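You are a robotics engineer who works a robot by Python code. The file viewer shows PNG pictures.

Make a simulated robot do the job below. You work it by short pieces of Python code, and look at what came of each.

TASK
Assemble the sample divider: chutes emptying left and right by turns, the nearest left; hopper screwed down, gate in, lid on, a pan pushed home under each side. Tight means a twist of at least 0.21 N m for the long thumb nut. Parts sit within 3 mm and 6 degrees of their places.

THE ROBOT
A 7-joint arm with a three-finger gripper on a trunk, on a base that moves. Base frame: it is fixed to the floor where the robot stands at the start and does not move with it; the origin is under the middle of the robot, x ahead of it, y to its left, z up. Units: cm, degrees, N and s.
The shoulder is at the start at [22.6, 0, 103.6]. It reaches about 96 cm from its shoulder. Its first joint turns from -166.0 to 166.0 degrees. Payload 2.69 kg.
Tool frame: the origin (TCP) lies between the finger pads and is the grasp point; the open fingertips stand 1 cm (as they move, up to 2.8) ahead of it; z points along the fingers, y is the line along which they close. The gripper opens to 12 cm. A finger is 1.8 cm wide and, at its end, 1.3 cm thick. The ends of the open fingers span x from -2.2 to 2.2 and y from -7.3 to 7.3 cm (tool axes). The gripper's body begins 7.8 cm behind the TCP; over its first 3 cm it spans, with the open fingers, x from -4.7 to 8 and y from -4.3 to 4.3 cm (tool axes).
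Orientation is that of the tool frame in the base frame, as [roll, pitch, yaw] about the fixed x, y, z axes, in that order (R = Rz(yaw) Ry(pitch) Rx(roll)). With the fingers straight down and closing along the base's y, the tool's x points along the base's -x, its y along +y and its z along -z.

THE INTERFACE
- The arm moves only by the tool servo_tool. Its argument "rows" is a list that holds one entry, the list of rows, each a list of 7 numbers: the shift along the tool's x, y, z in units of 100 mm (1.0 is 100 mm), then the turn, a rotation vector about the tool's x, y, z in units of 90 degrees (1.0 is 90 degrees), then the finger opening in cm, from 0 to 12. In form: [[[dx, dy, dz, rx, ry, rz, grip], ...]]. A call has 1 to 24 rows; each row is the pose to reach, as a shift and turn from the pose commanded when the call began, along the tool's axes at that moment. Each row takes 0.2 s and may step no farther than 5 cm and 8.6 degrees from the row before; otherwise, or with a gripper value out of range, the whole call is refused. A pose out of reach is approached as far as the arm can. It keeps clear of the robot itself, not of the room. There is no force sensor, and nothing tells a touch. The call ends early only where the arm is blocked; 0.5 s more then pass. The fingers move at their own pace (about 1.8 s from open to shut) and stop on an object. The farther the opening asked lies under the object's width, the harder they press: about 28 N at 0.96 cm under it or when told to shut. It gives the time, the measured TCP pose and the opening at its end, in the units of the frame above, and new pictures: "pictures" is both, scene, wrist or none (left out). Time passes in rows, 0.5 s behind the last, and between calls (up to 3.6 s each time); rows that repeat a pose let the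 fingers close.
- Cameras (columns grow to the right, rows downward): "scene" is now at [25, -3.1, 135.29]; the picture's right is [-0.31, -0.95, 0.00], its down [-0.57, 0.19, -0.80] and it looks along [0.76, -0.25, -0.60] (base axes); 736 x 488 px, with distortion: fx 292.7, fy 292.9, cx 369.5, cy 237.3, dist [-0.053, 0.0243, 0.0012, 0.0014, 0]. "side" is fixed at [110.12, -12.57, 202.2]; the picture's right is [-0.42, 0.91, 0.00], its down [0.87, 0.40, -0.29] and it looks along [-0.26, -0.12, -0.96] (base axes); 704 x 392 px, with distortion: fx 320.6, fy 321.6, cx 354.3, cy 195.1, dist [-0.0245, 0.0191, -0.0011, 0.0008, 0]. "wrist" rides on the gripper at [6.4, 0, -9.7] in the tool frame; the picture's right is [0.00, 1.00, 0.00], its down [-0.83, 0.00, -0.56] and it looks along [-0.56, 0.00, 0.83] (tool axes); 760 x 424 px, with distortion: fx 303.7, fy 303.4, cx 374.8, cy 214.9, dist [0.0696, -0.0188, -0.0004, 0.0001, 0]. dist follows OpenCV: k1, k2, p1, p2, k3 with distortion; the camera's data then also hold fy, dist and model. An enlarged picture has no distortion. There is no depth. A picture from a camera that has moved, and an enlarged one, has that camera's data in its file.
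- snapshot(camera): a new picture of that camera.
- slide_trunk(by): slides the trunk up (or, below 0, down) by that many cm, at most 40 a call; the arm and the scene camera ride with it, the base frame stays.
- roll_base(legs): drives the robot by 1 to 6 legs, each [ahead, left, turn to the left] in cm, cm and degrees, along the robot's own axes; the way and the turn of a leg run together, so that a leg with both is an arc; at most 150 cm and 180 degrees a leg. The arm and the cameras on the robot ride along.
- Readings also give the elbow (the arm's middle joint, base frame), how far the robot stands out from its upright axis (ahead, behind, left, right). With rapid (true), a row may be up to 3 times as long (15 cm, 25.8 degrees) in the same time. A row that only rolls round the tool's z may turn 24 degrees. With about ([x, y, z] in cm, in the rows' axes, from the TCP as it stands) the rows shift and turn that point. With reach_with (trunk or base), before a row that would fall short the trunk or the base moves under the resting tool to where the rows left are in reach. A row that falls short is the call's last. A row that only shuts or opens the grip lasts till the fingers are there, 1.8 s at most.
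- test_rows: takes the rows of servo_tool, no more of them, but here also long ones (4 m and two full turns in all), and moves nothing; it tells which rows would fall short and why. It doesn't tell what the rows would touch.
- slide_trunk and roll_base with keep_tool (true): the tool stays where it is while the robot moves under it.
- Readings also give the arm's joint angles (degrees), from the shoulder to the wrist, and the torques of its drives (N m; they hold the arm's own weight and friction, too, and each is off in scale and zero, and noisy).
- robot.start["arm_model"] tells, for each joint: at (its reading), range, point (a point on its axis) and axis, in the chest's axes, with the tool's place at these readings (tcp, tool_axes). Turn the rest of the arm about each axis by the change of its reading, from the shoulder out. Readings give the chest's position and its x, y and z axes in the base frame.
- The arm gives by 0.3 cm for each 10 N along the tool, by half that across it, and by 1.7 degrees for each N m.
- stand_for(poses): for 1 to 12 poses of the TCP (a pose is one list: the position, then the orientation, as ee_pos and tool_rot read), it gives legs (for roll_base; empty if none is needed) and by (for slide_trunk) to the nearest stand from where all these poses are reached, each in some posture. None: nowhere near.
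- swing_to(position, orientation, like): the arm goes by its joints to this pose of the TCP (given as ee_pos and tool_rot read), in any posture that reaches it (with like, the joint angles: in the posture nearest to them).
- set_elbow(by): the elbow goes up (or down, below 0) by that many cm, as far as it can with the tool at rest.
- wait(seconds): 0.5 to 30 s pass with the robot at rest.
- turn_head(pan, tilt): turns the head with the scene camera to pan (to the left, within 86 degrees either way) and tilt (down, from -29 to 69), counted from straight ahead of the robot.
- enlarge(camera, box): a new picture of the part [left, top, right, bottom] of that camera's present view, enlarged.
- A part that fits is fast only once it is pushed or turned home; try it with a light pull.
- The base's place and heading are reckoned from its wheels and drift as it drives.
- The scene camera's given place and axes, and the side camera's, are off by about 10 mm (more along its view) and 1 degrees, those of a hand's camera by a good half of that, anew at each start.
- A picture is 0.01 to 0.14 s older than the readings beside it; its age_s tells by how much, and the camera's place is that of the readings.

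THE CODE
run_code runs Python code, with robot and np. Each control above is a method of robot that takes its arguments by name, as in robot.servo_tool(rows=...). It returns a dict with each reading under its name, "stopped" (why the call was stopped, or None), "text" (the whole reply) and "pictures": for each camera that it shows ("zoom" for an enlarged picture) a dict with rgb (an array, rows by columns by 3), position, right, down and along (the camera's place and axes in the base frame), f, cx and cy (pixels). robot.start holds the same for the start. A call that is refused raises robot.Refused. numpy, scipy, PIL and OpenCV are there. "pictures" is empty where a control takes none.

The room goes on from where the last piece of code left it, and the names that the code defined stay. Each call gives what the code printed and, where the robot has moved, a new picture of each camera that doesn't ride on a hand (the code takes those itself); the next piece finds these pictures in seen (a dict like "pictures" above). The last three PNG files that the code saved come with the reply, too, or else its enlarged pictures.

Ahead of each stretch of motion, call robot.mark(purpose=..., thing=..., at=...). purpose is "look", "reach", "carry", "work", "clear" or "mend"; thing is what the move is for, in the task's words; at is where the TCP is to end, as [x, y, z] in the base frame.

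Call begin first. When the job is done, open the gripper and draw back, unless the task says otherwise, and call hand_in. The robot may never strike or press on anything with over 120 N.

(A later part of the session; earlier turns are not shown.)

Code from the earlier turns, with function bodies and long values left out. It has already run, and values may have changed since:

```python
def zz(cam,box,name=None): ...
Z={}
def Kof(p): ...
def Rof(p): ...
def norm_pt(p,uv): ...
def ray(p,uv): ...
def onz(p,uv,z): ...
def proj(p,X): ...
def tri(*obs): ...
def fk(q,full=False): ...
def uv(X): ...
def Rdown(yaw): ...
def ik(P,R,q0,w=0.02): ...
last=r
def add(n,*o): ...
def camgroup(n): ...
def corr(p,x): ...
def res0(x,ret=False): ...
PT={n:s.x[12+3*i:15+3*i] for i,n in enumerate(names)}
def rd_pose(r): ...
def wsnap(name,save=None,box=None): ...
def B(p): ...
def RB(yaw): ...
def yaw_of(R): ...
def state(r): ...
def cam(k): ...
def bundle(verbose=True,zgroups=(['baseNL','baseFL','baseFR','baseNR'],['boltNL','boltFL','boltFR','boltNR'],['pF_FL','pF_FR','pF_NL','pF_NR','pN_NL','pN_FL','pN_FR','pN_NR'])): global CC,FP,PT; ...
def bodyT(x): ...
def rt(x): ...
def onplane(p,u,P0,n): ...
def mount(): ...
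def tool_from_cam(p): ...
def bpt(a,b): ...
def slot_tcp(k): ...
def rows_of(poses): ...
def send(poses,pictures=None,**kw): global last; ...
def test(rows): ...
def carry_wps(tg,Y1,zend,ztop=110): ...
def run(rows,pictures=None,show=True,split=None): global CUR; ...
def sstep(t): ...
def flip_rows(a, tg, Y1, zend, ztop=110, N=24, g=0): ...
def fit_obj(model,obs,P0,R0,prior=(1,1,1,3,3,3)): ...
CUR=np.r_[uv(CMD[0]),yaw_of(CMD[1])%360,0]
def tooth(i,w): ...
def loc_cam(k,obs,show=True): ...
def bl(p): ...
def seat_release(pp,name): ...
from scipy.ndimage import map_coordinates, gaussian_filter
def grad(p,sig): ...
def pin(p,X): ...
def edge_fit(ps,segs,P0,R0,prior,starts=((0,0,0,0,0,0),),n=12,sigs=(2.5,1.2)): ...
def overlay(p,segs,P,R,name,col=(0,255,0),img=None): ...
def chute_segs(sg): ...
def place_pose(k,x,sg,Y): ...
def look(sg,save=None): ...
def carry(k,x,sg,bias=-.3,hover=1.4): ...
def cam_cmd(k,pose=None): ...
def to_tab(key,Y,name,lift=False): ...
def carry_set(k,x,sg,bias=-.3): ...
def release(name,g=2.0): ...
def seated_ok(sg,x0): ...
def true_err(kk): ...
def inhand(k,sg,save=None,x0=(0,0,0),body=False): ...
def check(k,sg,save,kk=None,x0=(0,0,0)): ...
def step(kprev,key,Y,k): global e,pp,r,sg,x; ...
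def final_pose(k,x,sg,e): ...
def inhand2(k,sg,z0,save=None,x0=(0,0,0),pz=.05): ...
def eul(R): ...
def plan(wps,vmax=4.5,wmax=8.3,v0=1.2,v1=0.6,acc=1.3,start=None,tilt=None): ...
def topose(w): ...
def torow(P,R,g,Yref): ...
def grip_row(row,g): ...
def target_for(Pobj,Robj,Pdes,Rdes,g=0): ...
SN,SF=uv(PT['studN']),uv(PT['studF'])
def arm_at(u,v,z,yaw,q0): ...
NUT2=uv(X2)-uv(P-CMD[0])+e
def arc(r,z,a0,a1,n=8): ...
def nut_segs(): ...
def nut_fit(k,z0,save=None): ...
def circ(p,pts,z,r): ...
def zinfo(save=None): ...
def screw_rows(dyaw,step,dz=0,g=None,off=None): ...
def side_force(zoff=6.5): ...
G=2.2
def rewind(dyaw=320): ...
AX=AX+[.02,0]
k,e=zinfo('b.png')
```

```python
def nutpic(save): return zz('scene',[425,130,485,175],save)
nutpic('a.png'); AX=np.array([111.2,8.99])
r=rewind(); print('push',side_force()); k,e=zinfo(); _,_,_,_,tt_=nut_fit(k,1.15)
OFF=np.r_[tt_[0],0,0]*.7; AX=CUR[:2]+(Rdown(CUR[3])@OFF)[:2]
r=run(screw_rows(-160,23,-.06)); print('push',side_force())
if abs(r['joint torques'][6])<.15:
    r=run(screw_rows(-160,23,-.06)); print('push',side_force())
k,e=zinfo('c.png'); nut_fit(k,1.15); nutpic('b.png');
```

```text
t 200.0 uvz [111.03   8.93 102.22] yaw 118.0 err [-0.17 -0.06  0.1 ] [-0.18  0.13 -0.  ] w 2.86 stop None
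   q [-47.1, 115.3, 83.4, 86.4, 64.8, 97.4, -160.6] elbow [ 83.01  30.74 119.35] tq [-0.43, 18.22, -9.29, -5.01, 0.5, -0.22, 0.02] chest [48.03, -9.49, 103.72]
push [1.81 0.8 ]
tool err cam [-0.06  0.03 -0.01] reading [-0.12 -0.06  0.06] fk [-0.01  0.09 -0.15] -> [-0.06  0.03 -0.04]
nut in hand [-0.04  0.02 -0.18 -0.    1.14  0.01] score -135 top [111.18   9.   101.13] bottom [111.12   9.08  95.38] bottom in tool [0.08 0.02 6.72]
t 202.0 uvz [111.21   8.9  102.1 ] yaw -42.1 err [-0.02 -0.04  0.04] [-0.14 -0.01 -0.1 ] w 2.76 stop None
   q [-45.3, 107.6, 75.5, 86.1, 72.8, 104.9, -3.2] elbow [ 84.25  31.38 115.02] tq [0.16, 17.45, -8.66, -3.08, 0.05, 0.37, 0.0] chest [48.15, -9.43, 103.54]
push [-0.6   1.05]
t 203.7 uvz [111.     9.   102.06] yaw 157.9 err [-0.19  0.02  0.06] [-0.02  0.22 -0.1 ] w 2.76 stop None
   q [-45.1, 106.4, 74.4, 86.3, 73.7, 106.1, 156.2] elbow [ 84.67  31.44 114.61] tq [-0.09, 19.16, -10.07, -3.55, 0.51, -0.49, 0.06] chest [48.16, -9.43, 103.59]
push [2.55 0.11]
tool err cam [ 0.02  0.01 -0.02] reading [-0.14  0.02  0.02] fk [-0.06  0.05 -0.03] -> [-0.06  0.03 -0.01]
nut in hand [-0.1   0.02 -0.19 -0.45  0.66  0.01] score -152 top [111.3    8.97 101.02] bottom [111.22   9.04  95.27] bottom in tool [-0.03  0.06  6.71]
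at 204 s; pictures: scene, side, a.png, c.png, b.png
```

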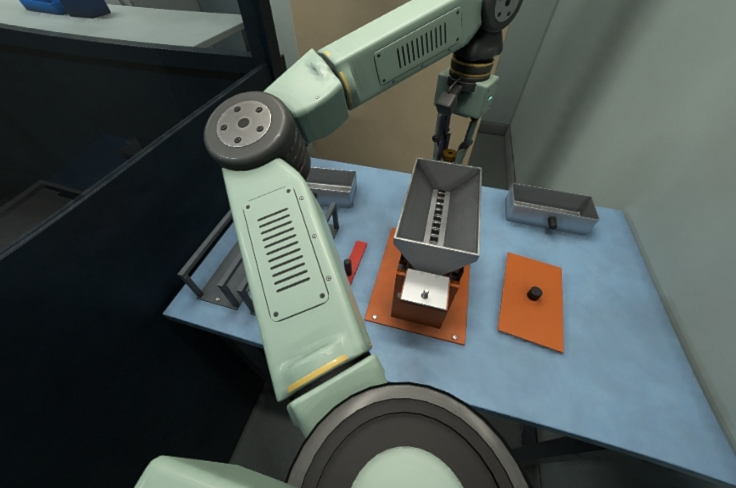

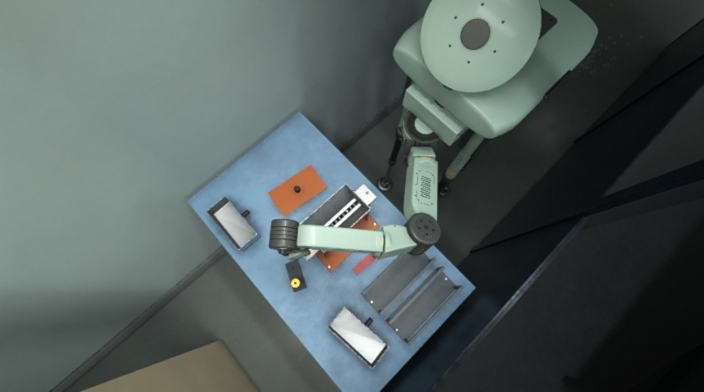

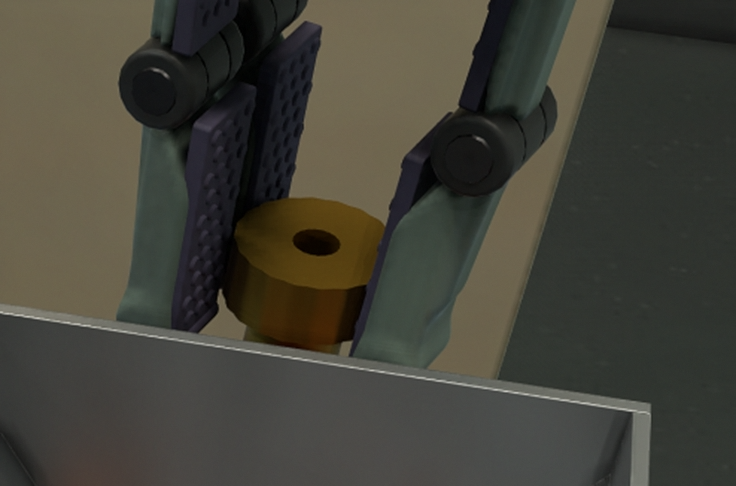

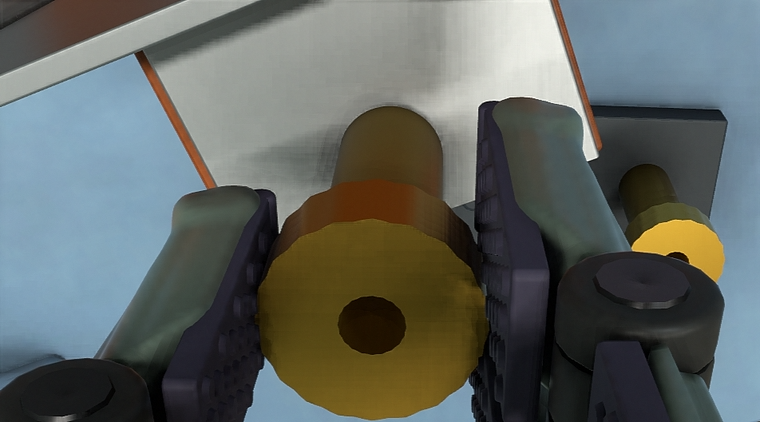

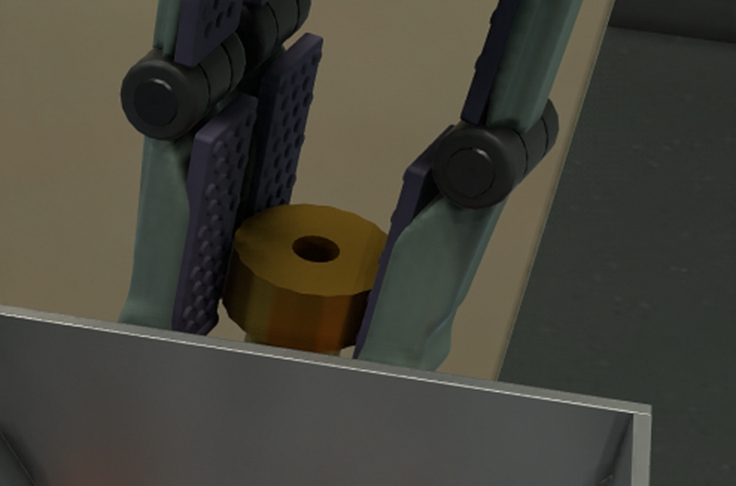

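```python
def stroke(parts=(160,160),lim=.15):
    global OFF,AX,r
    r=rewind(478-CUR[3] if FAR else Y0N-CUR[3]); k,e=zinfo(); _,_,_,_,tt_=nut_fit(k,1.1)
    OFF=np.r_[tt_[0],0,0]*.7; AX=CUR[:2]+(Rdown(CUR[3])@OFF)[:2]
    for a in parts:
        r=run(screw_rows(-a,23,-.125*a/360)); print('push',side_force(),'twist',r['joint torques'][6])
        if abs(r['joint torques'][6])>lim or r['stopped']: break
FAR=True; OFF=np.zeros(3); AX=np.array([111.19,8.99])
stroke(); k,e=zinfo('a.png'); nut_fit(k,1.1); nutpic('b.png');
```

```text
t 208.3 uvz [110.99   9.   102.15] yaw 118.3 err [-0.2   0.01  0.15] [-0.18 -0.09  0.3 ] w 2.89 stop None
   q [-47.0, 115.8, 83.7, 86.2, 64.3, 97.1, -160.7] elbow [ 82.79  30.71 119.45] tq [-0.73, 18.2, -9.25, -5.08, 0.52, -0.12, 0.03] chest [48.03, -9.52, 103.55]
tool err cam [ 0.07 -0.11 -0.07] reading [-0.15  0.01  0.11] fk [ 0.04 -0.04  0.15] -> [-0.01 -0.05  0.07]
nut in hand [ 0.05  0.01 -0.09  0.48  1.02 -0.01] score -149 top [111.25   8.92 100.92] bottom [111.16   8.98  95.17] bottom in tool [ 0.15 -0.04  6.76]
t 210.1 uvz [111.15   9.   102.15] yaw -42.0 err [ 0.   -0.05  0.21] [-0.14 -0.01 -0.  ] w 2.82 stop None
   q [-45.3, 106.8, 74.8, 86.4, 73.6, 105.3, -3.8] elbow [ 84.56  31.2  115.04] tq [0.08, 17.73, -8.71, -1.91, -0.38, 0.73, 0.05] chest [48.24, -9.56, 103.67]
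push [-2.49  0.87] twist 0.05
t 212.1 uvz [110.9    8.95 102.06] yaw 157.7 err [-0.31 -0.06  0.17] [-0.11  0.26 -0.3 ] w 2.82 stop None
   q [-45.1, 106.4, 74.4, 86.3, 73.7, 106.0, 156.6] elbow [ 84.93  31.39 114.62] tq [0.0, 19.09, -10.08, -3.94, 0.58, -0.26, 0.01] chest [48.07, -9.52, 103.61]
push [2.19 0.83] twist 0.01
tool err cam [-0.03  0.01  0.07] reading [-0.26 -0.06  0.13] fk [-0.05 -0.01  0.09] -> [-0.11 -0.02  0.1 ]
nut in hand [-0.1   0.01 -0.08 -0.24  0.83 -0.  ] score -155 top [111.27   8.99 100.94] bottom [111.18   9.03  95.19] bottom in tool [-0.01  0.03  6.77]
at 212 s; pictures: scene, side, a.png, b.png
```

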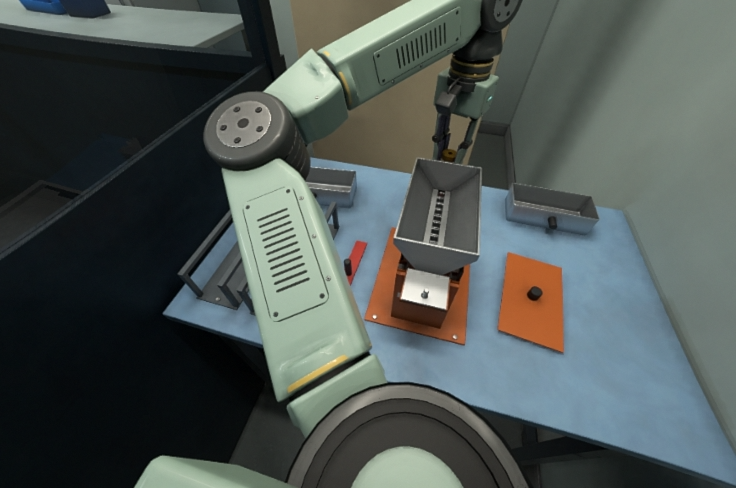

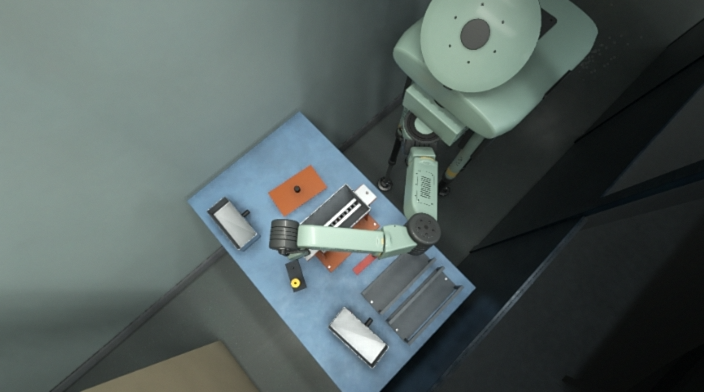

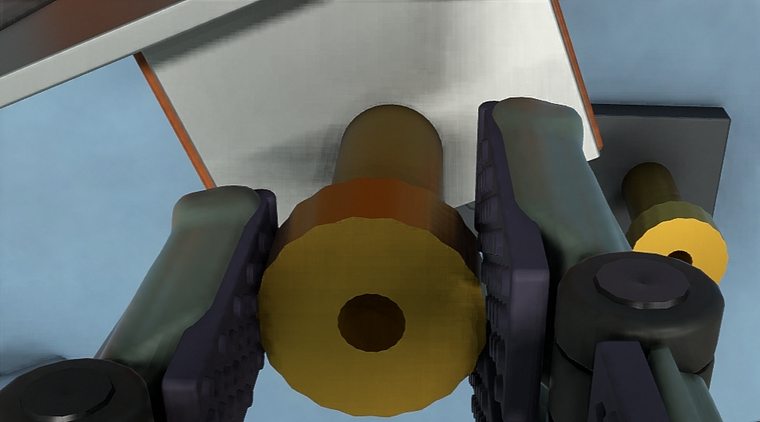

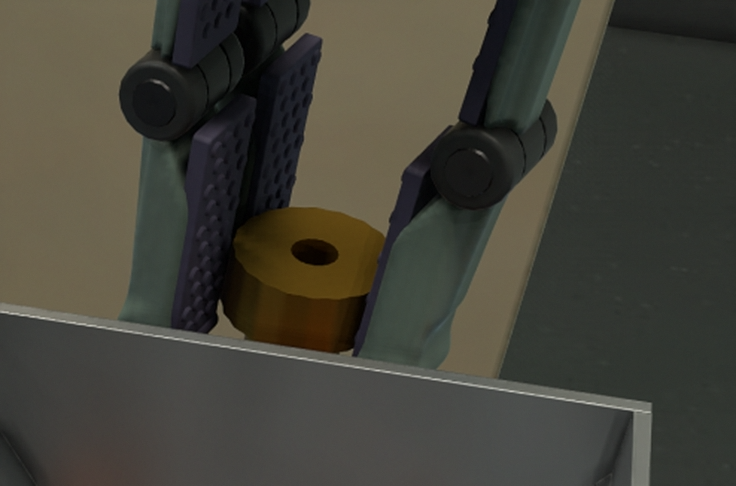

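```python
OFF=np.zeros(3); AX=np.array([111.18,8.99])
stroke((110,105,105)); k,e=zinfo('a.png'); nut_fit(k,1.1); nutpic('b.png');
```

```text
t 216.4 uvz [110.93   9.02 101.84] yaw 118.1 err [-0.25  0.03 -0.05] [ 0.01 -0.22  0.1 ] w 2.84 stop None
   q [-47.4, 118.6, 86.7, 86.5, 61.6, 94.5, -159.5] elbow [ 81.89  30.13 120.83] tq [-0.04, 17.52, -9.38, -5.08, 0.28, -0.15, 0.04] chest [48.18, -9.47, 103.55]
tool err cam [ 0.06 -0.1  -0.03] reading [-0.2   0.03 -0.09] fk [0.   0.07 0.11] -> [-0.04  0.01  0.01]
nut in hand [-0.02  0.03 -0.11  0.52  1.08  0.  ] score -146 top [111.28   8.89 100.87] bottom [111.19   8.97  95.12] bottom in tool [ 0.09 -0.02  6.74]
t 217.8 uvz [111.22   9.02 101.84] yaw 8.0 err [ 0.02  0.04 -0.01] [-0.01  0.1  -0.  ] w 2.79 stop None
   q [-45.5, 107.8, 76.1, 86.4, 72.4, 104.4, -53.4] elbow [ 84.58  31.27 115.38] tq [1.41, 18.75, -10.23, -2.76, -0.25, -0.67, 0.04] chest [48.12, -9.51, 103.66]
push [ 1.1  -2.14] twist 0.04
t 219.2 uvz [111.25   8.99 101.8 ] yaw -96.9 err [ 0.07  0.02 -0.01] [-0.1   0.01  0.1 ] w 2.79 stop None
   q [-45.5, 107.8, 75.9, 86.3, 72.3, 104.4, 51.6] elbow [ 84.66  31.29 115.58] tq [1.48, 18.38, -9.83, -2.02, -0.44, 0.25, -0.03] chest [48.17, -9.61, 103.58]
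push [-1.52 -0.42] twist -0.03
t 220.9 uvz [111.06   8.98 101.81] yaw 158.0 err [-0.12  0.    0.03] [-0.19  0.07 -0.  ] w 2.79 stop None
   q [-44.8, 105.1, 73.4, 86.6, 75.1, 106.9, 155.7] elbow [ 85.15  31.19 114.16] tq [0.0, 19.72, -9.66, -3.3, 0.52, -0.35, 0.16] chest [48.18, -9.57, 103.66]
push [2.26 0.46] twist 0.16
tool err cam [ 0.06 -0.16 -0.07] reading [-0.07  0.   -0.01] fk [ 0.01 -0.02 -0.06] -> [-0.   -0.06 -0.05]
nut in hand [-0.03  0.06 -0.2  -0.01  0.92 -0.01] score -154 top [111.29   8.86 100.8 ] bottom [111.2    8.89  95.05] bottom in tool [0.06 0.06 6.65]
at 221 s; pictures: scene, side, a.png, b.png
```

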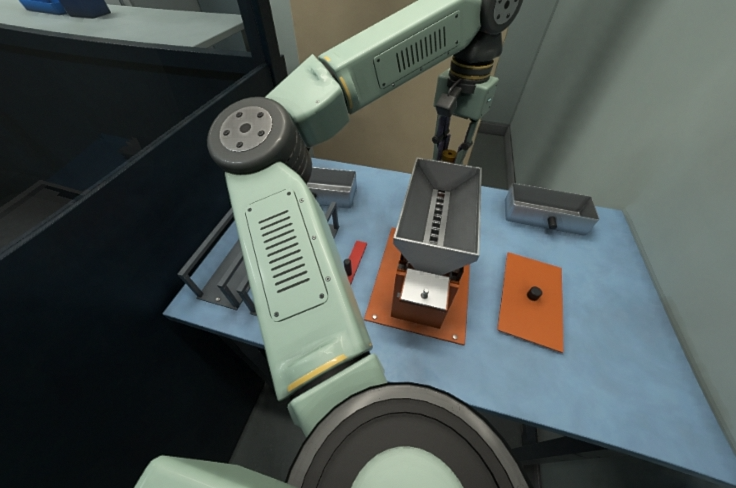

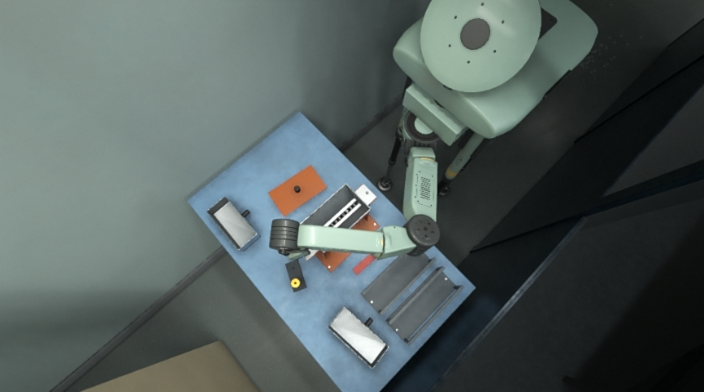

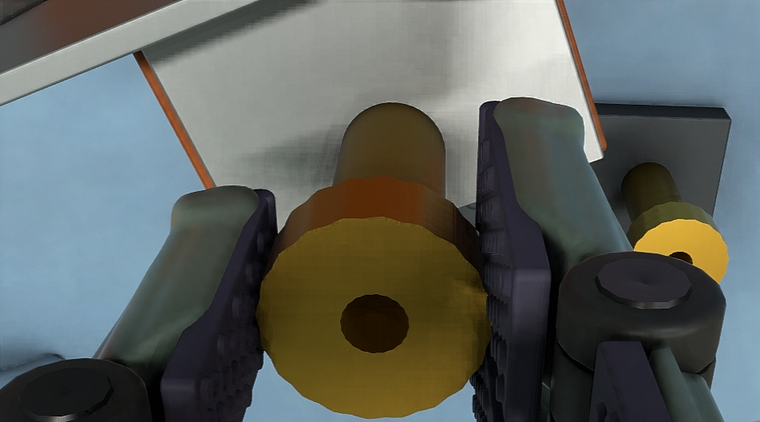

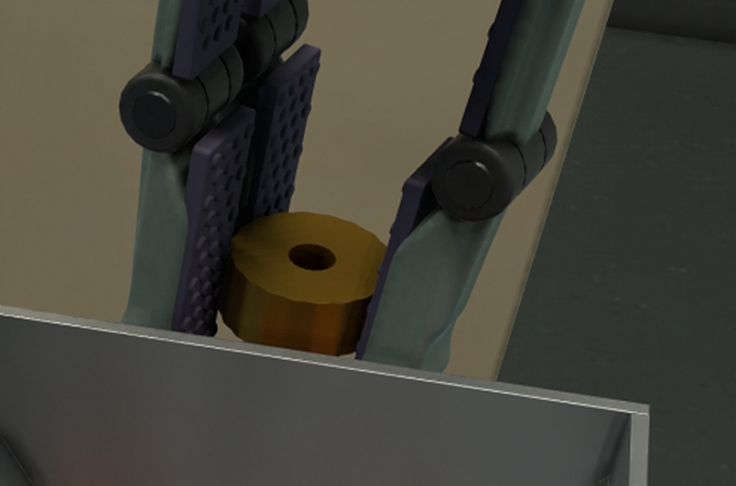

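```python
G=1.6
r=run(np.vstack([grip_row(CUR,G)[None],screw_rows(-12,6)])); print('push',side_force(),'twist',r['joint torques'][6]); k,e=zinfo('a.png')
```

```text
t 222.0 uvz [111.05   8.99 101.77] yaw 146.0 err [-0.12  0.01 -0.01] [-0.28 -0.05 -0.  ] w 2.76 stop None
   q [-44.9, 104.3, 72.5, 86.9, 75.8, 107.5, 167.4] elbow [ 85.25  31.69 113.88] tq [0.68, 19.15, -10.81, -3.1, 0.33, -0.93, 0.11] chest [48.18, -9.56, 103.66]
push [ 3.11 -1.4 ] twist 0.11
tool err cam [-0.04  0.   -0.03] reading [-0.07  0.01 -0.05] fk [-0.07  0.09 -0.05] -> [-0.06  0.04 -0.04]
at 222 s; pictures: scene, side, a.png
```

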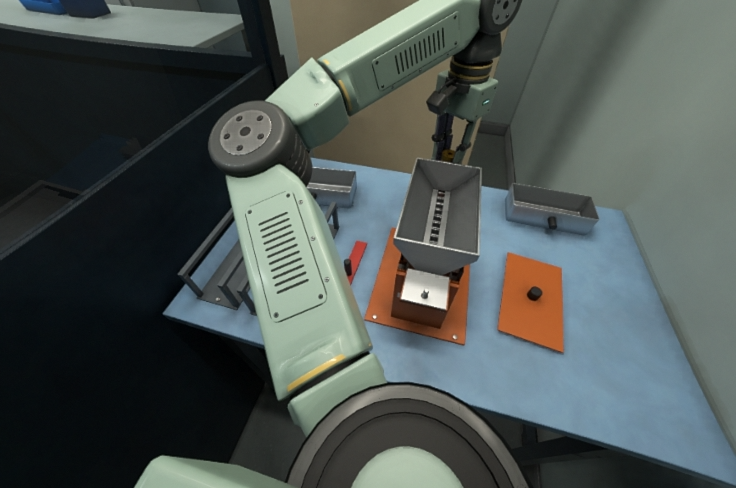

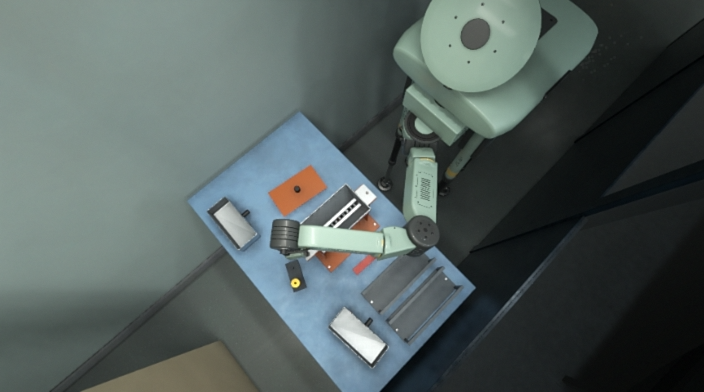

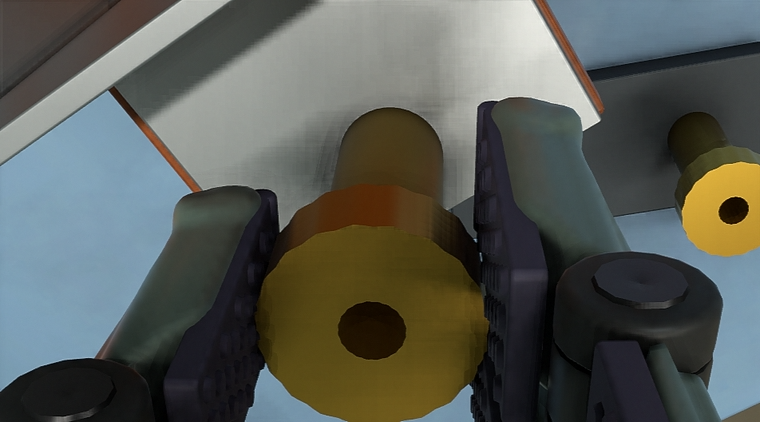

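```python
def facets(k,N=None):
    p=cam(k); P,R=tool_from_cam(p)
    import io,contextlib
    with contextlib.redirect_stdout(io.StringIO()): Pn,Rn,bot,bt,tt_=nut_fit(k,1.05)
    p['_R']=Rof(p); I=gaussian_filter(np.sqrt(p['rgb'].astype(float)+4),(.8,.8,0))
    a=np.radians(np.r_[np.arange(-50,50,.5),np.arange(135,225,.5)]); rr=np.arange(1.38,1.62,.004); out=[]
    for t in a:
        q=pin(p,Pn+np.outer(rr,R@[np.cos(t),np.sin(t),0])); v=np.array([map_coordinates(I[...,c],[q[:,1],q[:,0]],order=1,mode='nearest') for c in range(3)])
        out.append(rr[np.argmax(np.linalg.norm(np.gradient(v,axis=1),axis=0))])
    out=np.array(out); d=out-np.r_[gaussian_filter(out[:200],20),gaussian_filter(out[200:],20)]; d=np.clip(d,-.02,.02)
    amp={n:np.mean(d*np.exp(1j*n*a)) for n in range(12,33)}; n=N or max(amp,key=lambda n:abs(amp[n]))
    return n,round(abs(amp[n])*1e3,1),round(float(np.degrees(np.angle(amp[n]))/n),1),tt_.round(2)
ks=[k for k in Z if k[0]=='w' and k.endswith('_b') and k[1:-2].isdigit() and int(k[1:-2])>100]
for k in ks: print(k,facets(k),facets(k,20)[1:3],round(yaw_of(tool_from_cam(cam(k))[1])))
```

```text
w144_b (20, np.float64(5.3), -4.2, array([ 0.18, -0.  ,  1.09])) (np.float64(5.3), -4.2) 118
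w145_b (20, np.float64(5.8), -4.5, array([ 0.2 , -0.02,  1.1 ])) (np.float64(5.8), -4.5) 118
w146_b (20, np.float64(6.1), -4.5, array([ 0.18, -0.01,  1.13])) (np.float64(6.1), -4.5) -2
w147_b (20, np.float64(5.9), -5.1, array([ 0.19, -0.01,  1.13])) (np.float64(5.9), -5.1) 158
w148_b (20, np.float64(6.9), -8.5, array([-0.07, -0.01,  1.07])) (np.float64(6.9), -8.5) 118
w149_b (20, np.float64(6.9), 6.7, array([-0.12, -0.01,  1.03])) (np.float64(6.9), 6.7) 158
w150_b (20, np.float64(6.7), 4.3, array([-0.03,  0.02,  0.96])) (np.float64(6.7), 4.3) 118
w151_b (20, np.float64(6.8), 1.5, array([-0.08,  0.02,  0.94])) (np.float64(6.8), 1.5) 158
w152_b (20, np.float64(6.7), -2.2, array([0.05, 0.01, 1.01])) (np.float64(6.7), -2.2) 118
w153_b (20, np.float64(7.1), -7.5, array([-0.09,  0.01,  1.01])) (np.float64(7.1), -7.5) 158
w154_b (20, np.float64(6.9), 7.1, array([-0.02,  0.03,  0.98])) (np.float64(6.9), 7.1) 118
w155_b (20, np.float64(7.1), 4.8, array([-0.03,  0.06,  0.89])) (np.float64(7.1), 4.8) 158
w156_b (20, np.float64(5.5), -7.0, array([-0.15,  0.02,  0.92])) (np.float64(5.5), -7.0) 146
at 222 s; pictures: none, as the robot has not moved
```

```python
for i in range(2):
    rr=robot.wait(seconds=.5); print(rr['time_s'],rr['joint torques'],rr['joint angles'],rr['width'])
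k,e=zinfo(); print(facets(k))
```

```text
222.5 [0.14, 19.58, -10.59, -2.91, 0.44, -0.81, 0.08] [-44.9, 104.3, 72.5, 86.9, 75.8, 107.5, 167.5] 2.76
223.0 [0.3, 19.81, -10.23, -2.87, 0.5, -0.77, 0.03] [-44.9, 104.3, 72.5, 86.9, 75.8, 107.5, 167.5] 2.76
tool err cam [-0.04  0.01 -0.03] reading [-0.07  0.01 -0.05] fk [-0.07  0.09 -0.05] -> [-0.06  0.04 -0.04]
(20, np.float64(5.2), -7.0, array([-0.15,  0.02,  0.92]))
at 223 s; pictures: scene, side, 339_zoom.png
```

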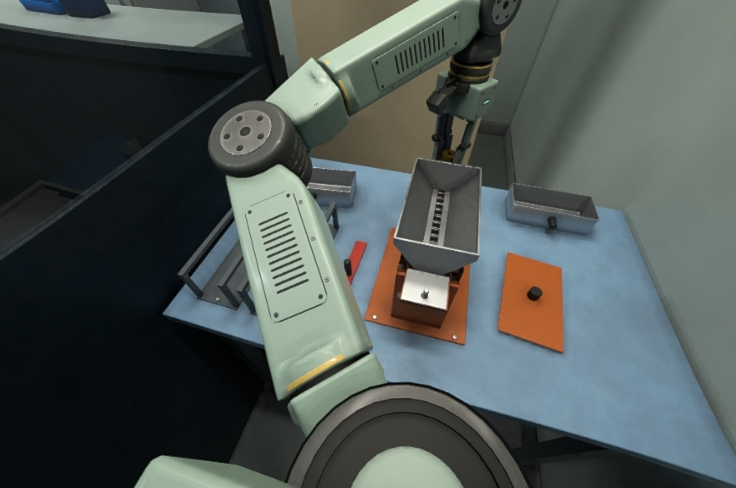

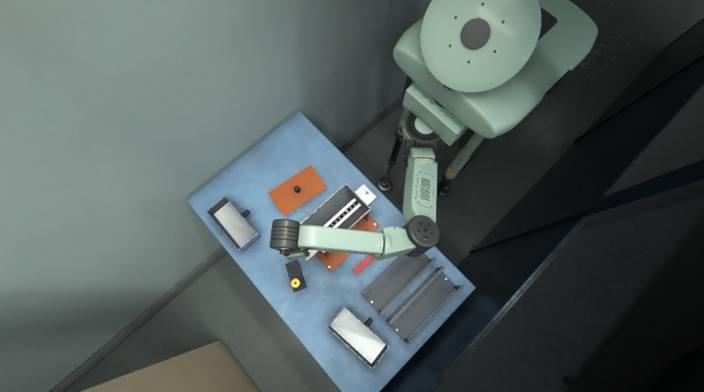

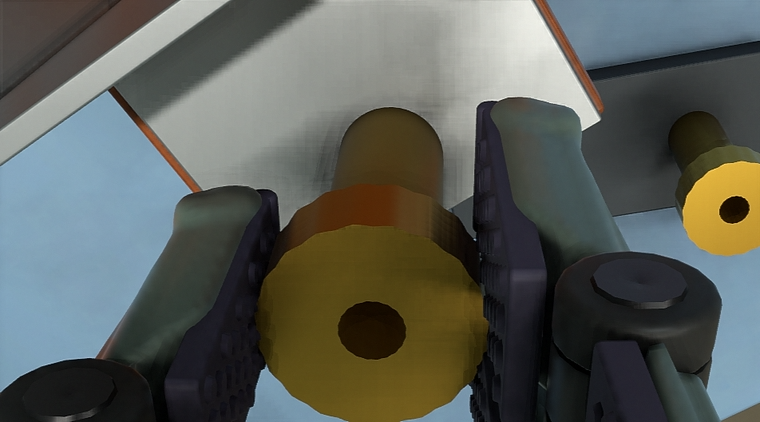

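```python
def wrench(tq0):
    q=last['joint angles']; P,R,pts,ax=fk(q,True); X=P+R[:,2]*1.8
    J=np.array([np.r_[np.cross(ax[i],X-pts[i])/100,ax[i]] for i in range(7)]); d=np.array(last['joint torques'])-tq0
    sg_=np.array([.5,.6,.5,.5,.12,.12,.04]); A=np.vstack([J/sg_[:,None],np.diag([0,0,0,1/.5,1/.5,0])]); return np.linalg.lstsq(A,np.r_[d/sg_,np.zeros(6)],rcond=None)[0]
tq0=np.array([0.3,19.5,-10.5,-2.9,.43,-.83,.05])
w=CUR.copy(); w1=w.copy(); w1[2]+=.4; w2=w.copy(); w2[2]+=.8
r=run(np.array([w1,w2])); print('wrench',wrench(tq0)); k,e=zinfo('a.png'); print(facets(k))
```

```text
t 223.5 uvz [111.07   8.99 101.77] yaw 145.8 err [-0.11  0.   -0.81] [-0.22  0.39 -0.2 ] w 2.76 stop None
   q [-44.8, 104.4, 72.5, 86.7, 75.6, 107.8, 167.6] elbow [ 84.9   31.35 113.72] tq [0.4, 26.99, -16.47, -5.03, 0.83, -1.08, 0.08] chest [48.34, -9.48, 103.56]
wrench [ 3.02 -0.01 18.4   0.16  0.25 -0.03]
tool err cam [ 0.03  0.06 -0.75] reading [-0.06  0.   -0.85] fk [-0.14  0.1  -0.76] -> [-0.07  0.06 -0.78]
(20, np.float64(5.6), -7.0, array([-0.14,  0.02,  0.92]))
at 224 s; pictures: scene, side, a.png
```

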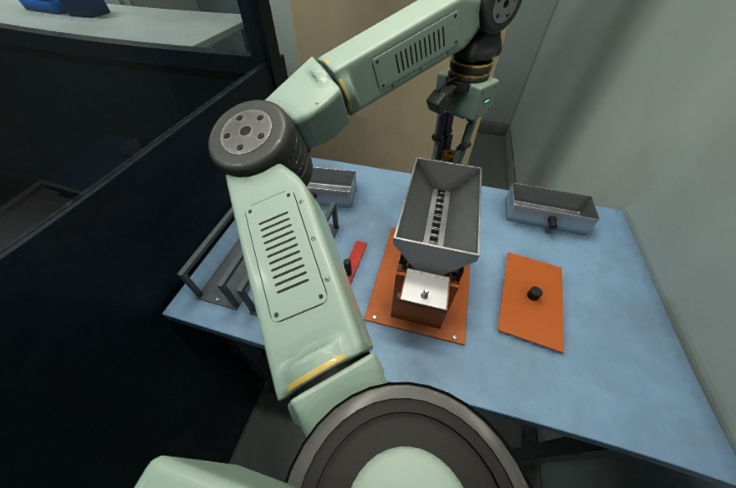

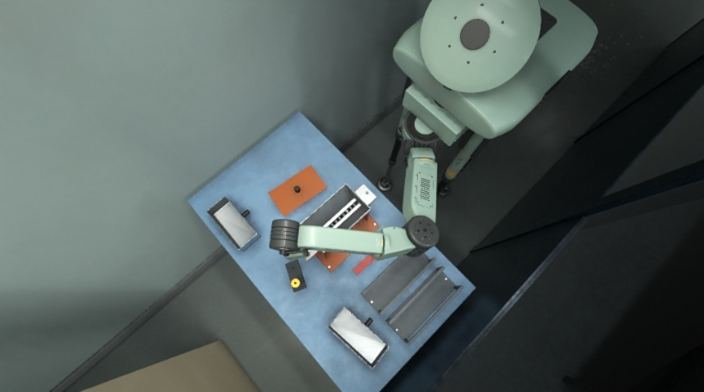

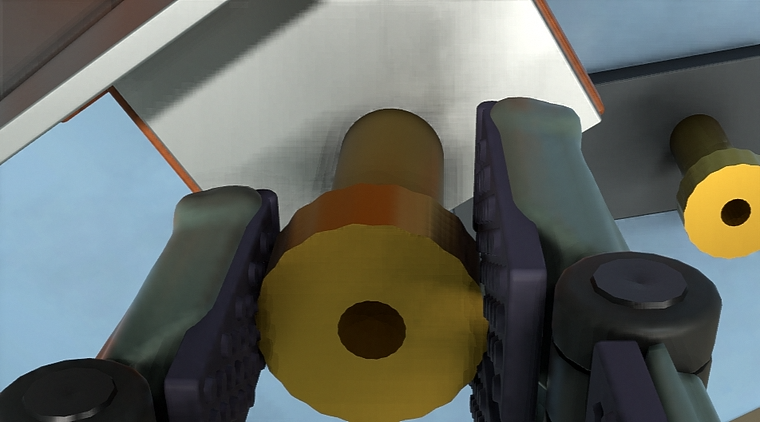

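```python
w=CUR.copy(); w[2]-=.8
OFF=np.zeros(3); AX=np.array([111.18,8.99]); G=1.6
rows=[w,grip_row(w,3.7)]; CURs=CUR.copy(); CUR=w.copy(); rw=screw_rows(90,23,0,3.7); CUR=CURs
r=run(np.vstack([rows,rw,grip_row(rw[-1],G)])); k,e=zinfo(); print(facets(k))
for i in range(2):
    r=run(screw_rows(-6,6)); k,e=zinfo('a.png'); print('twist',r['joint torques'][6],side_force(),facets(k))
```

```text
t 226.0 uvz [111.05   8.99 101.82] yaw -123.9 err [-0.13  0.    0.04] [-0.19  0.25  0.1 ] w 2.85 stop None
   q [-46.4, 111.4, 79.8, 86.3, 68.5, 100.9, 79.9] elbow [ 83.73  31.19 117.48] tq [0.86, 18.44, -9.12, -3.86, -0.04, 0.19, 0.02] chest [48.1, -9.51, 103.69]
tool err cam [ 0.13 -0.   -0.  ] reading [-0.08  0.    0.  ] fk [ 0.01  0.09 -0.  ] -> [0.02 0.03 0.  ]
(20, np.float64(6.7), -6.8, array([-0.03, -0.02,  0.93]))
t 226.6 uvz [111.04   9.   101.78] yaw -129.6 err [-0.14  0.01  0.  ] [-0.14 -0.01  0.4 ] w 2.79 stop None
   q [-46.3, 111.0, 79.2, 86.7, 69.3, 101.2, 85.1] elbow [ 84.07  30.94 116.98] tq [-0.82, 17.95, -9.28, -4.39, 0.54, -0.06, 0.3] chest [48.07, -9.53, 103.69]
tool err cam [ 0.02 -0.13 -0.09] reading [-0.09  0.01 -0.04] fk [-0.01 -0.05  0.04] -> [-0.03 -0.05 -0.02]
twist 0.3 [1.57 1.22] (20, np.float64(5.7), 5.0, array([-0.16, -0.01,  0.92]))
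t 227.1 uvz [111.     8.98 101.78] yaw -134.9 err [-0.18 -0.01  0.  ] [0.07 0.07 1.1 ] w 2.79 stop None
   q [-46.2, 110.5, 78.7, 86.8, 69.7, 101.7, 90.1] elbow [ 83.86  31.29 116.73] tq [-1.45, 17.93, -9.14, -4.57, 0.98, 0.22, 0.49] chest [48.07, -9.53, 103.7]
tool err cam [-0.05 -0.23 -0.02] reading [-0.13 -0.01 -0.04] fk [-0.08 -0.1   0.02] -> [-0.09 -0.11 -0.01]
twist 0.49 [1.97 2.93] (20, np.float64(4.7), 2.9, array([-0.2 , -0.01,  0.92]))
at 227 s; pictures: scene, side, a.png
```

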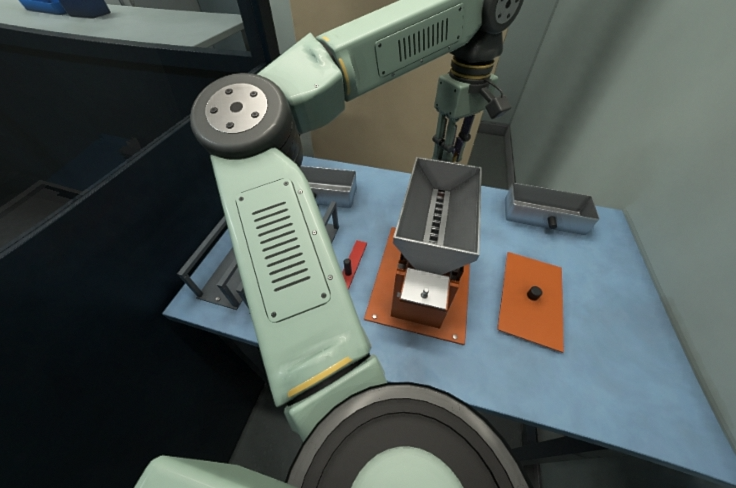

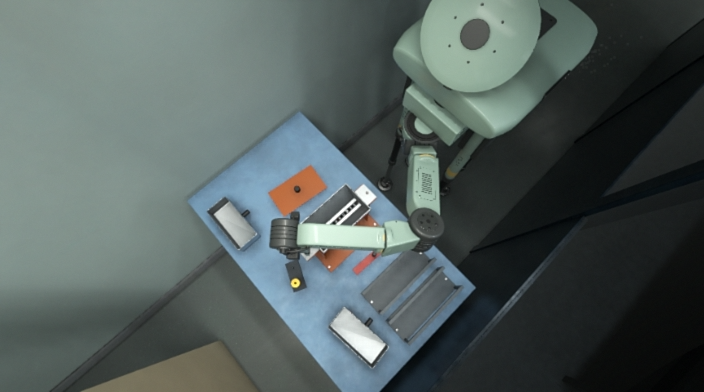

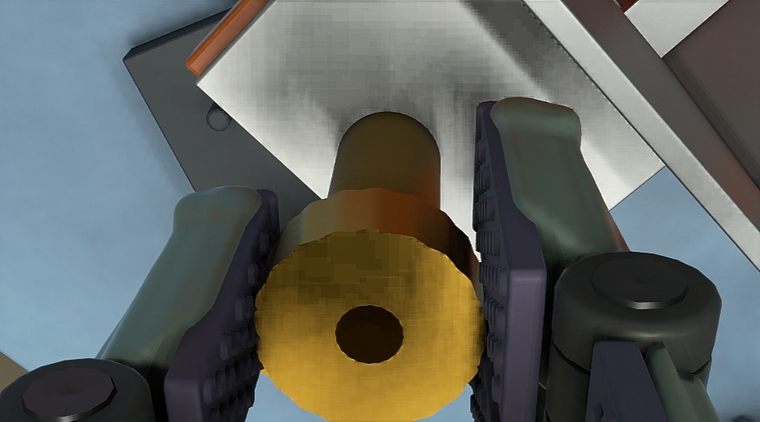

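```python
robot.mark(purpose='clear',thing='long thumb nut',at=bl([CUR[0],CUR[1],105.5]))
w=CUR.copy(); w[3]+=.8; r=run(np.array([grip_row(w,3.8)]),show=False)
robot.mark(purpose='reach',thing='second long thumb nut',at=bl([NUT2[0],NUT2[1],85.85]))
Y0=CUR[3]
rows=plan([(CUR[0],CUR[1],105.5,Y0,3.8,1.5),(NUT2[0],NUT2[1],104,Y0+60,4.6,3),(NUT2[0],NUT2[1],92,340,4.6,1),(NUT2[0],NUT2[1],89.5,340,4.6)],v0=.7,v1=.5)
print(rows[:,:5]); tt=test(rows); print(tt); assert 'every row' in tt
r=run(rows); wsnap('w200_full','a.png'); wsnap('w200_a','b.png',[280,20,460,240]); e=true_err('w200_a')
```

```text
[[111.18   8.99 103.07 224.8    3.8 ]
 [111.55   9.16 105.11 227.03   3.83]
 [112.71   9.68 105.27 233.94   3.92]
 [114.06  10.29 105.07 242.     4.03]
 [115.41  10.91 104.87 250.06   4.14]
 [116.76  11.52 104.67 258.12   4.24]
 [118.11  12.13 104.47 266.18   4.35]
 [119.39  12.71 104.18 274.24   4.45]
 [120.37  13.15 103.56 282.31   4.53]
 [121.    13.44 102.53 290.37   4.58]
 [121.23  13.54 101.04 298.43   4.6 ]
 [121.23  13.54  99.28 306.49   4.6 ]
 [121.23  13.54  97.53 314.55   4.6 ]
 [121.23  13.54  95.78 322.61   4.6 ]
 [121.23  13.54  94.04 330.64   4.6 ]
 [121.23  13.54  92.56 337.19   4.6 ]
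 [121.23  13.54  90.6  340.     4.6 ]
 [121.23  13.54  89.5  340.     4.6 ]]
every row is in reach
t 232.1 uvz [121.18  13.52  89.53] yaw -19.9 err [-0.05 -0.02  0.03] [-0.13 -0.06  0.1 ] w 4.62 stop None
   q [-37.3, 106.3, 99.3, 67.1, 71.4, 87.9, -8.4] elbow [ 87.73  27.89 113.07] tq [-0.23, 22.85, -8.92, -3.17, -0.03, -0.09, 0.03] chest [48.1, -9.51, 103.72]
tool err cam [ 0.19 -0.09 -0.14] reading [-0.   -0.02 -0.01] fk [0.13 0.06 0.01] -> [ 0.11 -0.01 -0.04]
at 232 s; pictures: scene, side, a.png, b.png
```

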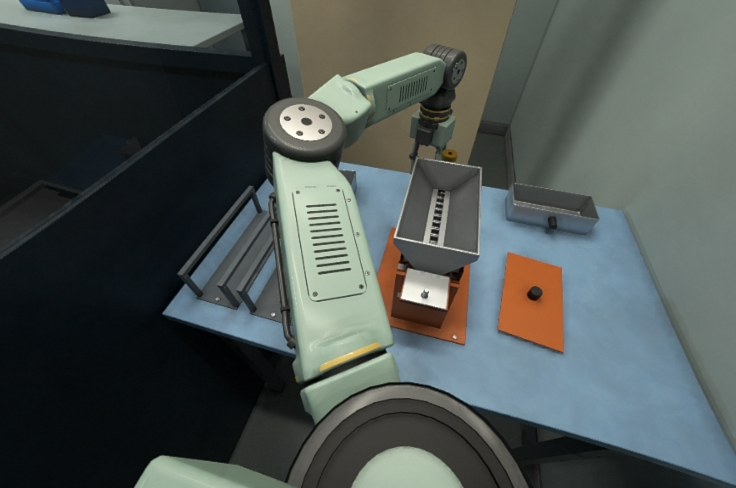

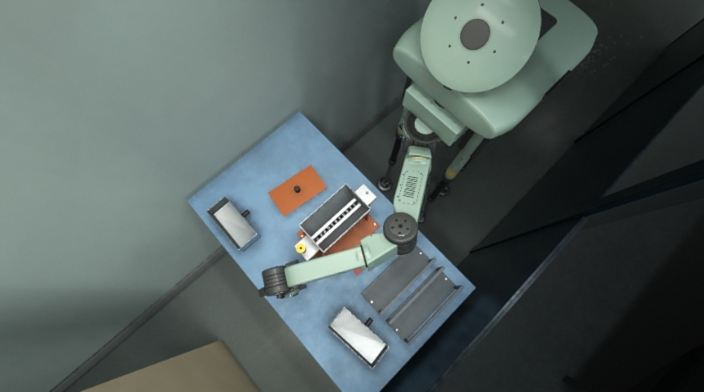

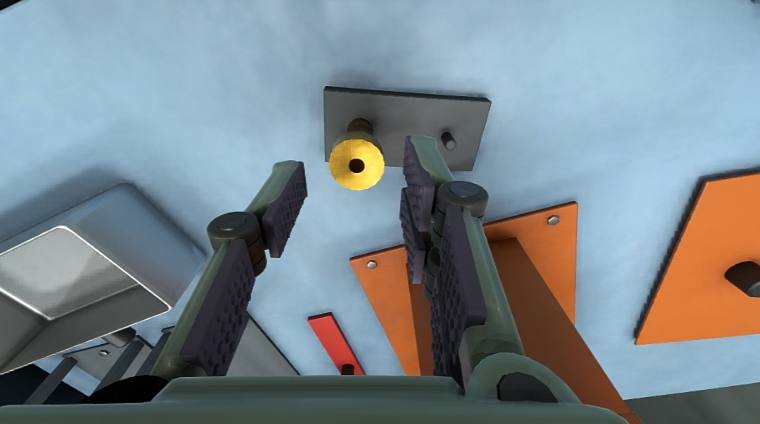

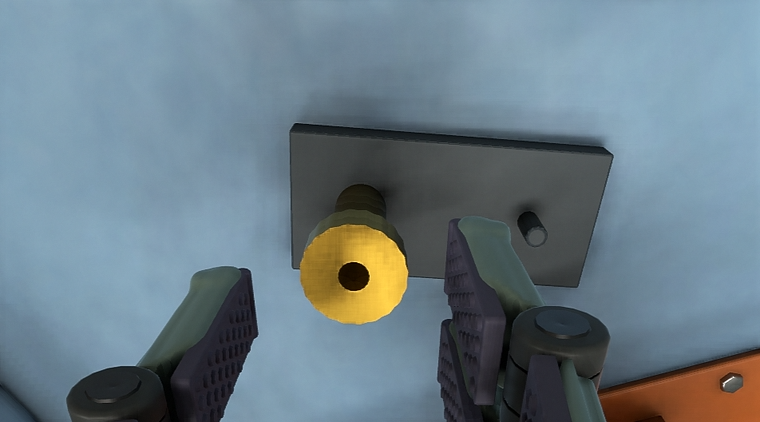

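```python
p=cam('w200_a'); P,R=tool_from_cam(p); X1=onz(p,(354,276),P[2]-(CUR[2]+e[2]-84.62)); d=uv(X1-P); print(R.T@(X1-P),d)
assert np.linalg.norm(d[:2])<.35
tgt=np.r_[CUR[:2]+d[:2]*.7,85.85]
rows=plan([(tgt[0],tgt[1],88,340,4.3,.3),(*tgt,340,4.0)],v0=.6,vmax=1.2,v1=.35); rows=np.vstack([rows,grip_row(rows[-1],1.6)])
r=run(rows); k,e=zinfo('a.png'); nut_fit(k,1.2); assert 2.6<r['width']<3
robot.mark(purpose='carry',thing='second long thumb nut',at=bl([SN[0],SN[1],103]))
Y0N=446
rows=plan([(CUR[0],CUR[1],90,340,G,0,1.5),(CUR[0],CUR[1],110.3,365,G,3),(SN[0],SN[1],110.3,Y0N,G,2),(SN[0],SN[1],106,Y0N,G)],v0=.5,v1=.4,vmax=4.2)
print(rows[:,:4]); tt=test(rows); print(tt)
```

```text
[-0.18  0.02  4.84] [-0.16  0.03 -4.84]
t 234.0 uvz [121.11  13.52  85.89] yaw -19.9 err [-0.01 -0.04  0.04] [-0.09  0.03  0.1 ] w 2.86 stop None
   q [-37.9, 103.8, 100.9, 69.2, 73.1, 85.0, -9.4] elbow [ 88.2   27.9  111.26] tq [0.52, 24.06, -9.69, -3.18, -0.17, -0.09, 0.04] chest [48.11, -9.51, 103.72]
tool err cam [ 0.12  0.08 -0.05] reading [ 0.04 -0.04  0.  ] fk [-0.03  0.04  0.01] -> [ 0.04  0.03 -0.01]
nut in hand [ 0.07  0.07 -0.01  0.51  1.01  0.01] score -148 top [121.29  13.55  84.61] bottom [121.41  13.55  78.86] bottom in tool [0.17 0.02 6.94]
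[[121.12  13.56  86.91 340.  ]
 [121.12  13.56  88.36 340.  ]
 [121.12  13.56  89.8  340.  ]
 [121.12  13.56  91.7  342.1 ]
 [121.12  13.56  94.79 345.9 ]
 [121.12  13.56  98.79 350.83]
 [121.12  13.56 102.84 355.81]
 [121.12  13.56 106.89 360.8 ]
 [119.61  13.39 110.05 367.84]
 [115.91  12.99 110.3  375.84]
 [112.07  12.56 110.3  383.85]
 [108.23  12.14 110.3  391.85]
 [104.38  11.72 110.3  399.85]
 [100.54  11.3  110.3  407.85]
 [ 96.7   10.88 110.3  415.85]
 [ 92.86  10.45 110.3  423.85]
 [ 89.01  10.03 110.3  431.85]
 [ 85.17   9.61 110.3  439.85]
 [ 82.34   9.3  109.17 445.74]
 [ 82.22   9.28 106.99 446.  ]
 [ 82.22   9.28 106.   446.  ]]
every row is in reach
at 234 s; pictures: scene, side, a.png
```

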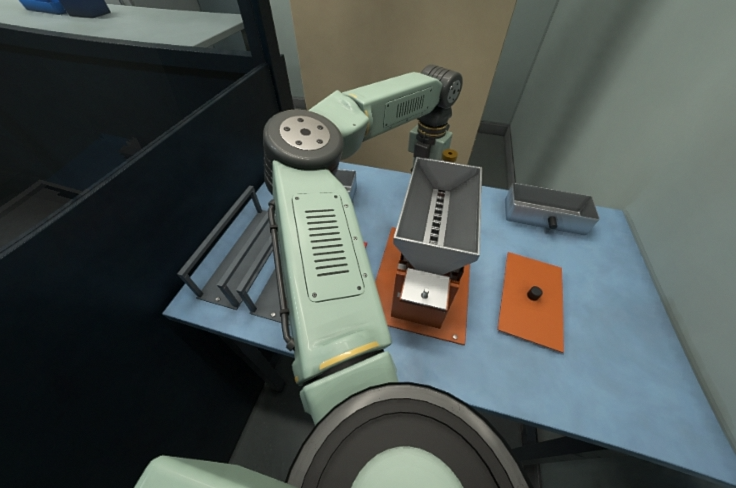

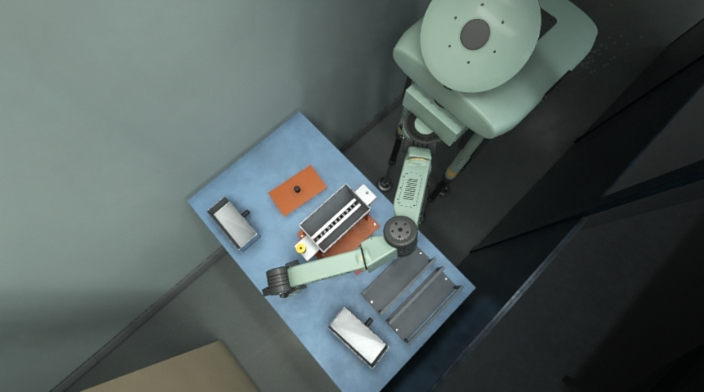

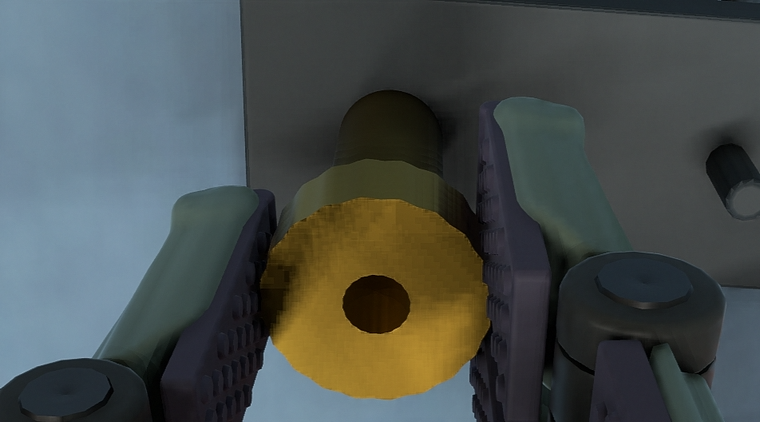

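```python
r=run(rows); wsnap('w201_b',None,[310,105,400,230]); wsnap('w201_c','b.png',[340,110,380,145]); e=true_err('w201_b')
Pn,Rn,bot,bt,tt_=nut_fit('w201_b',1.2,'a.png'); Z['s2_n2']=zz('scene',[395,235,475,310],'c.png')
print(proj(cam('w201_c'),PT['studN']),proj(cam('s2_n2'),PT['studN']),proj(cam('s2_n2'),bot))
```

```text
t 238.7 uvz [ 82.27   9.37 106.01] yaw 86.0 err [0.05 0.08 0.01] [-0.09  0.11 -0.  ] w 2.86 stop None
   q [-78.0, 111.9, 46.6, 132.4, 43.5, 102.6, -154.7] elbow [ 67.22  40.71 119.61] tq [-0.26, 9.96, -6.44, -7.09, 0.0, -0.06, 0.06] chest [48.25, -9.55, 103.48]
tool err cam [ 0.08  0.05 -0.14] reading [ 0.1   0.08 -0.03] fk [0.09 0.06 0.1 ] -> [ 0.09  0.06 -0.01]
nut in hand [ 0.06  0.07  0.01 -0.38  0.56 -0.01] score -145 top [ 82.36   9.39 104.65] bottom [82.39  9.44 98.9 ] bottom in tool [0.11 0.1  6.96]
[[363.3  306.68]] [[311.49 355.83]] [[321.05 292.27]]
at 239 s; pictures: scene, side, b.png, a.png, c.png
```

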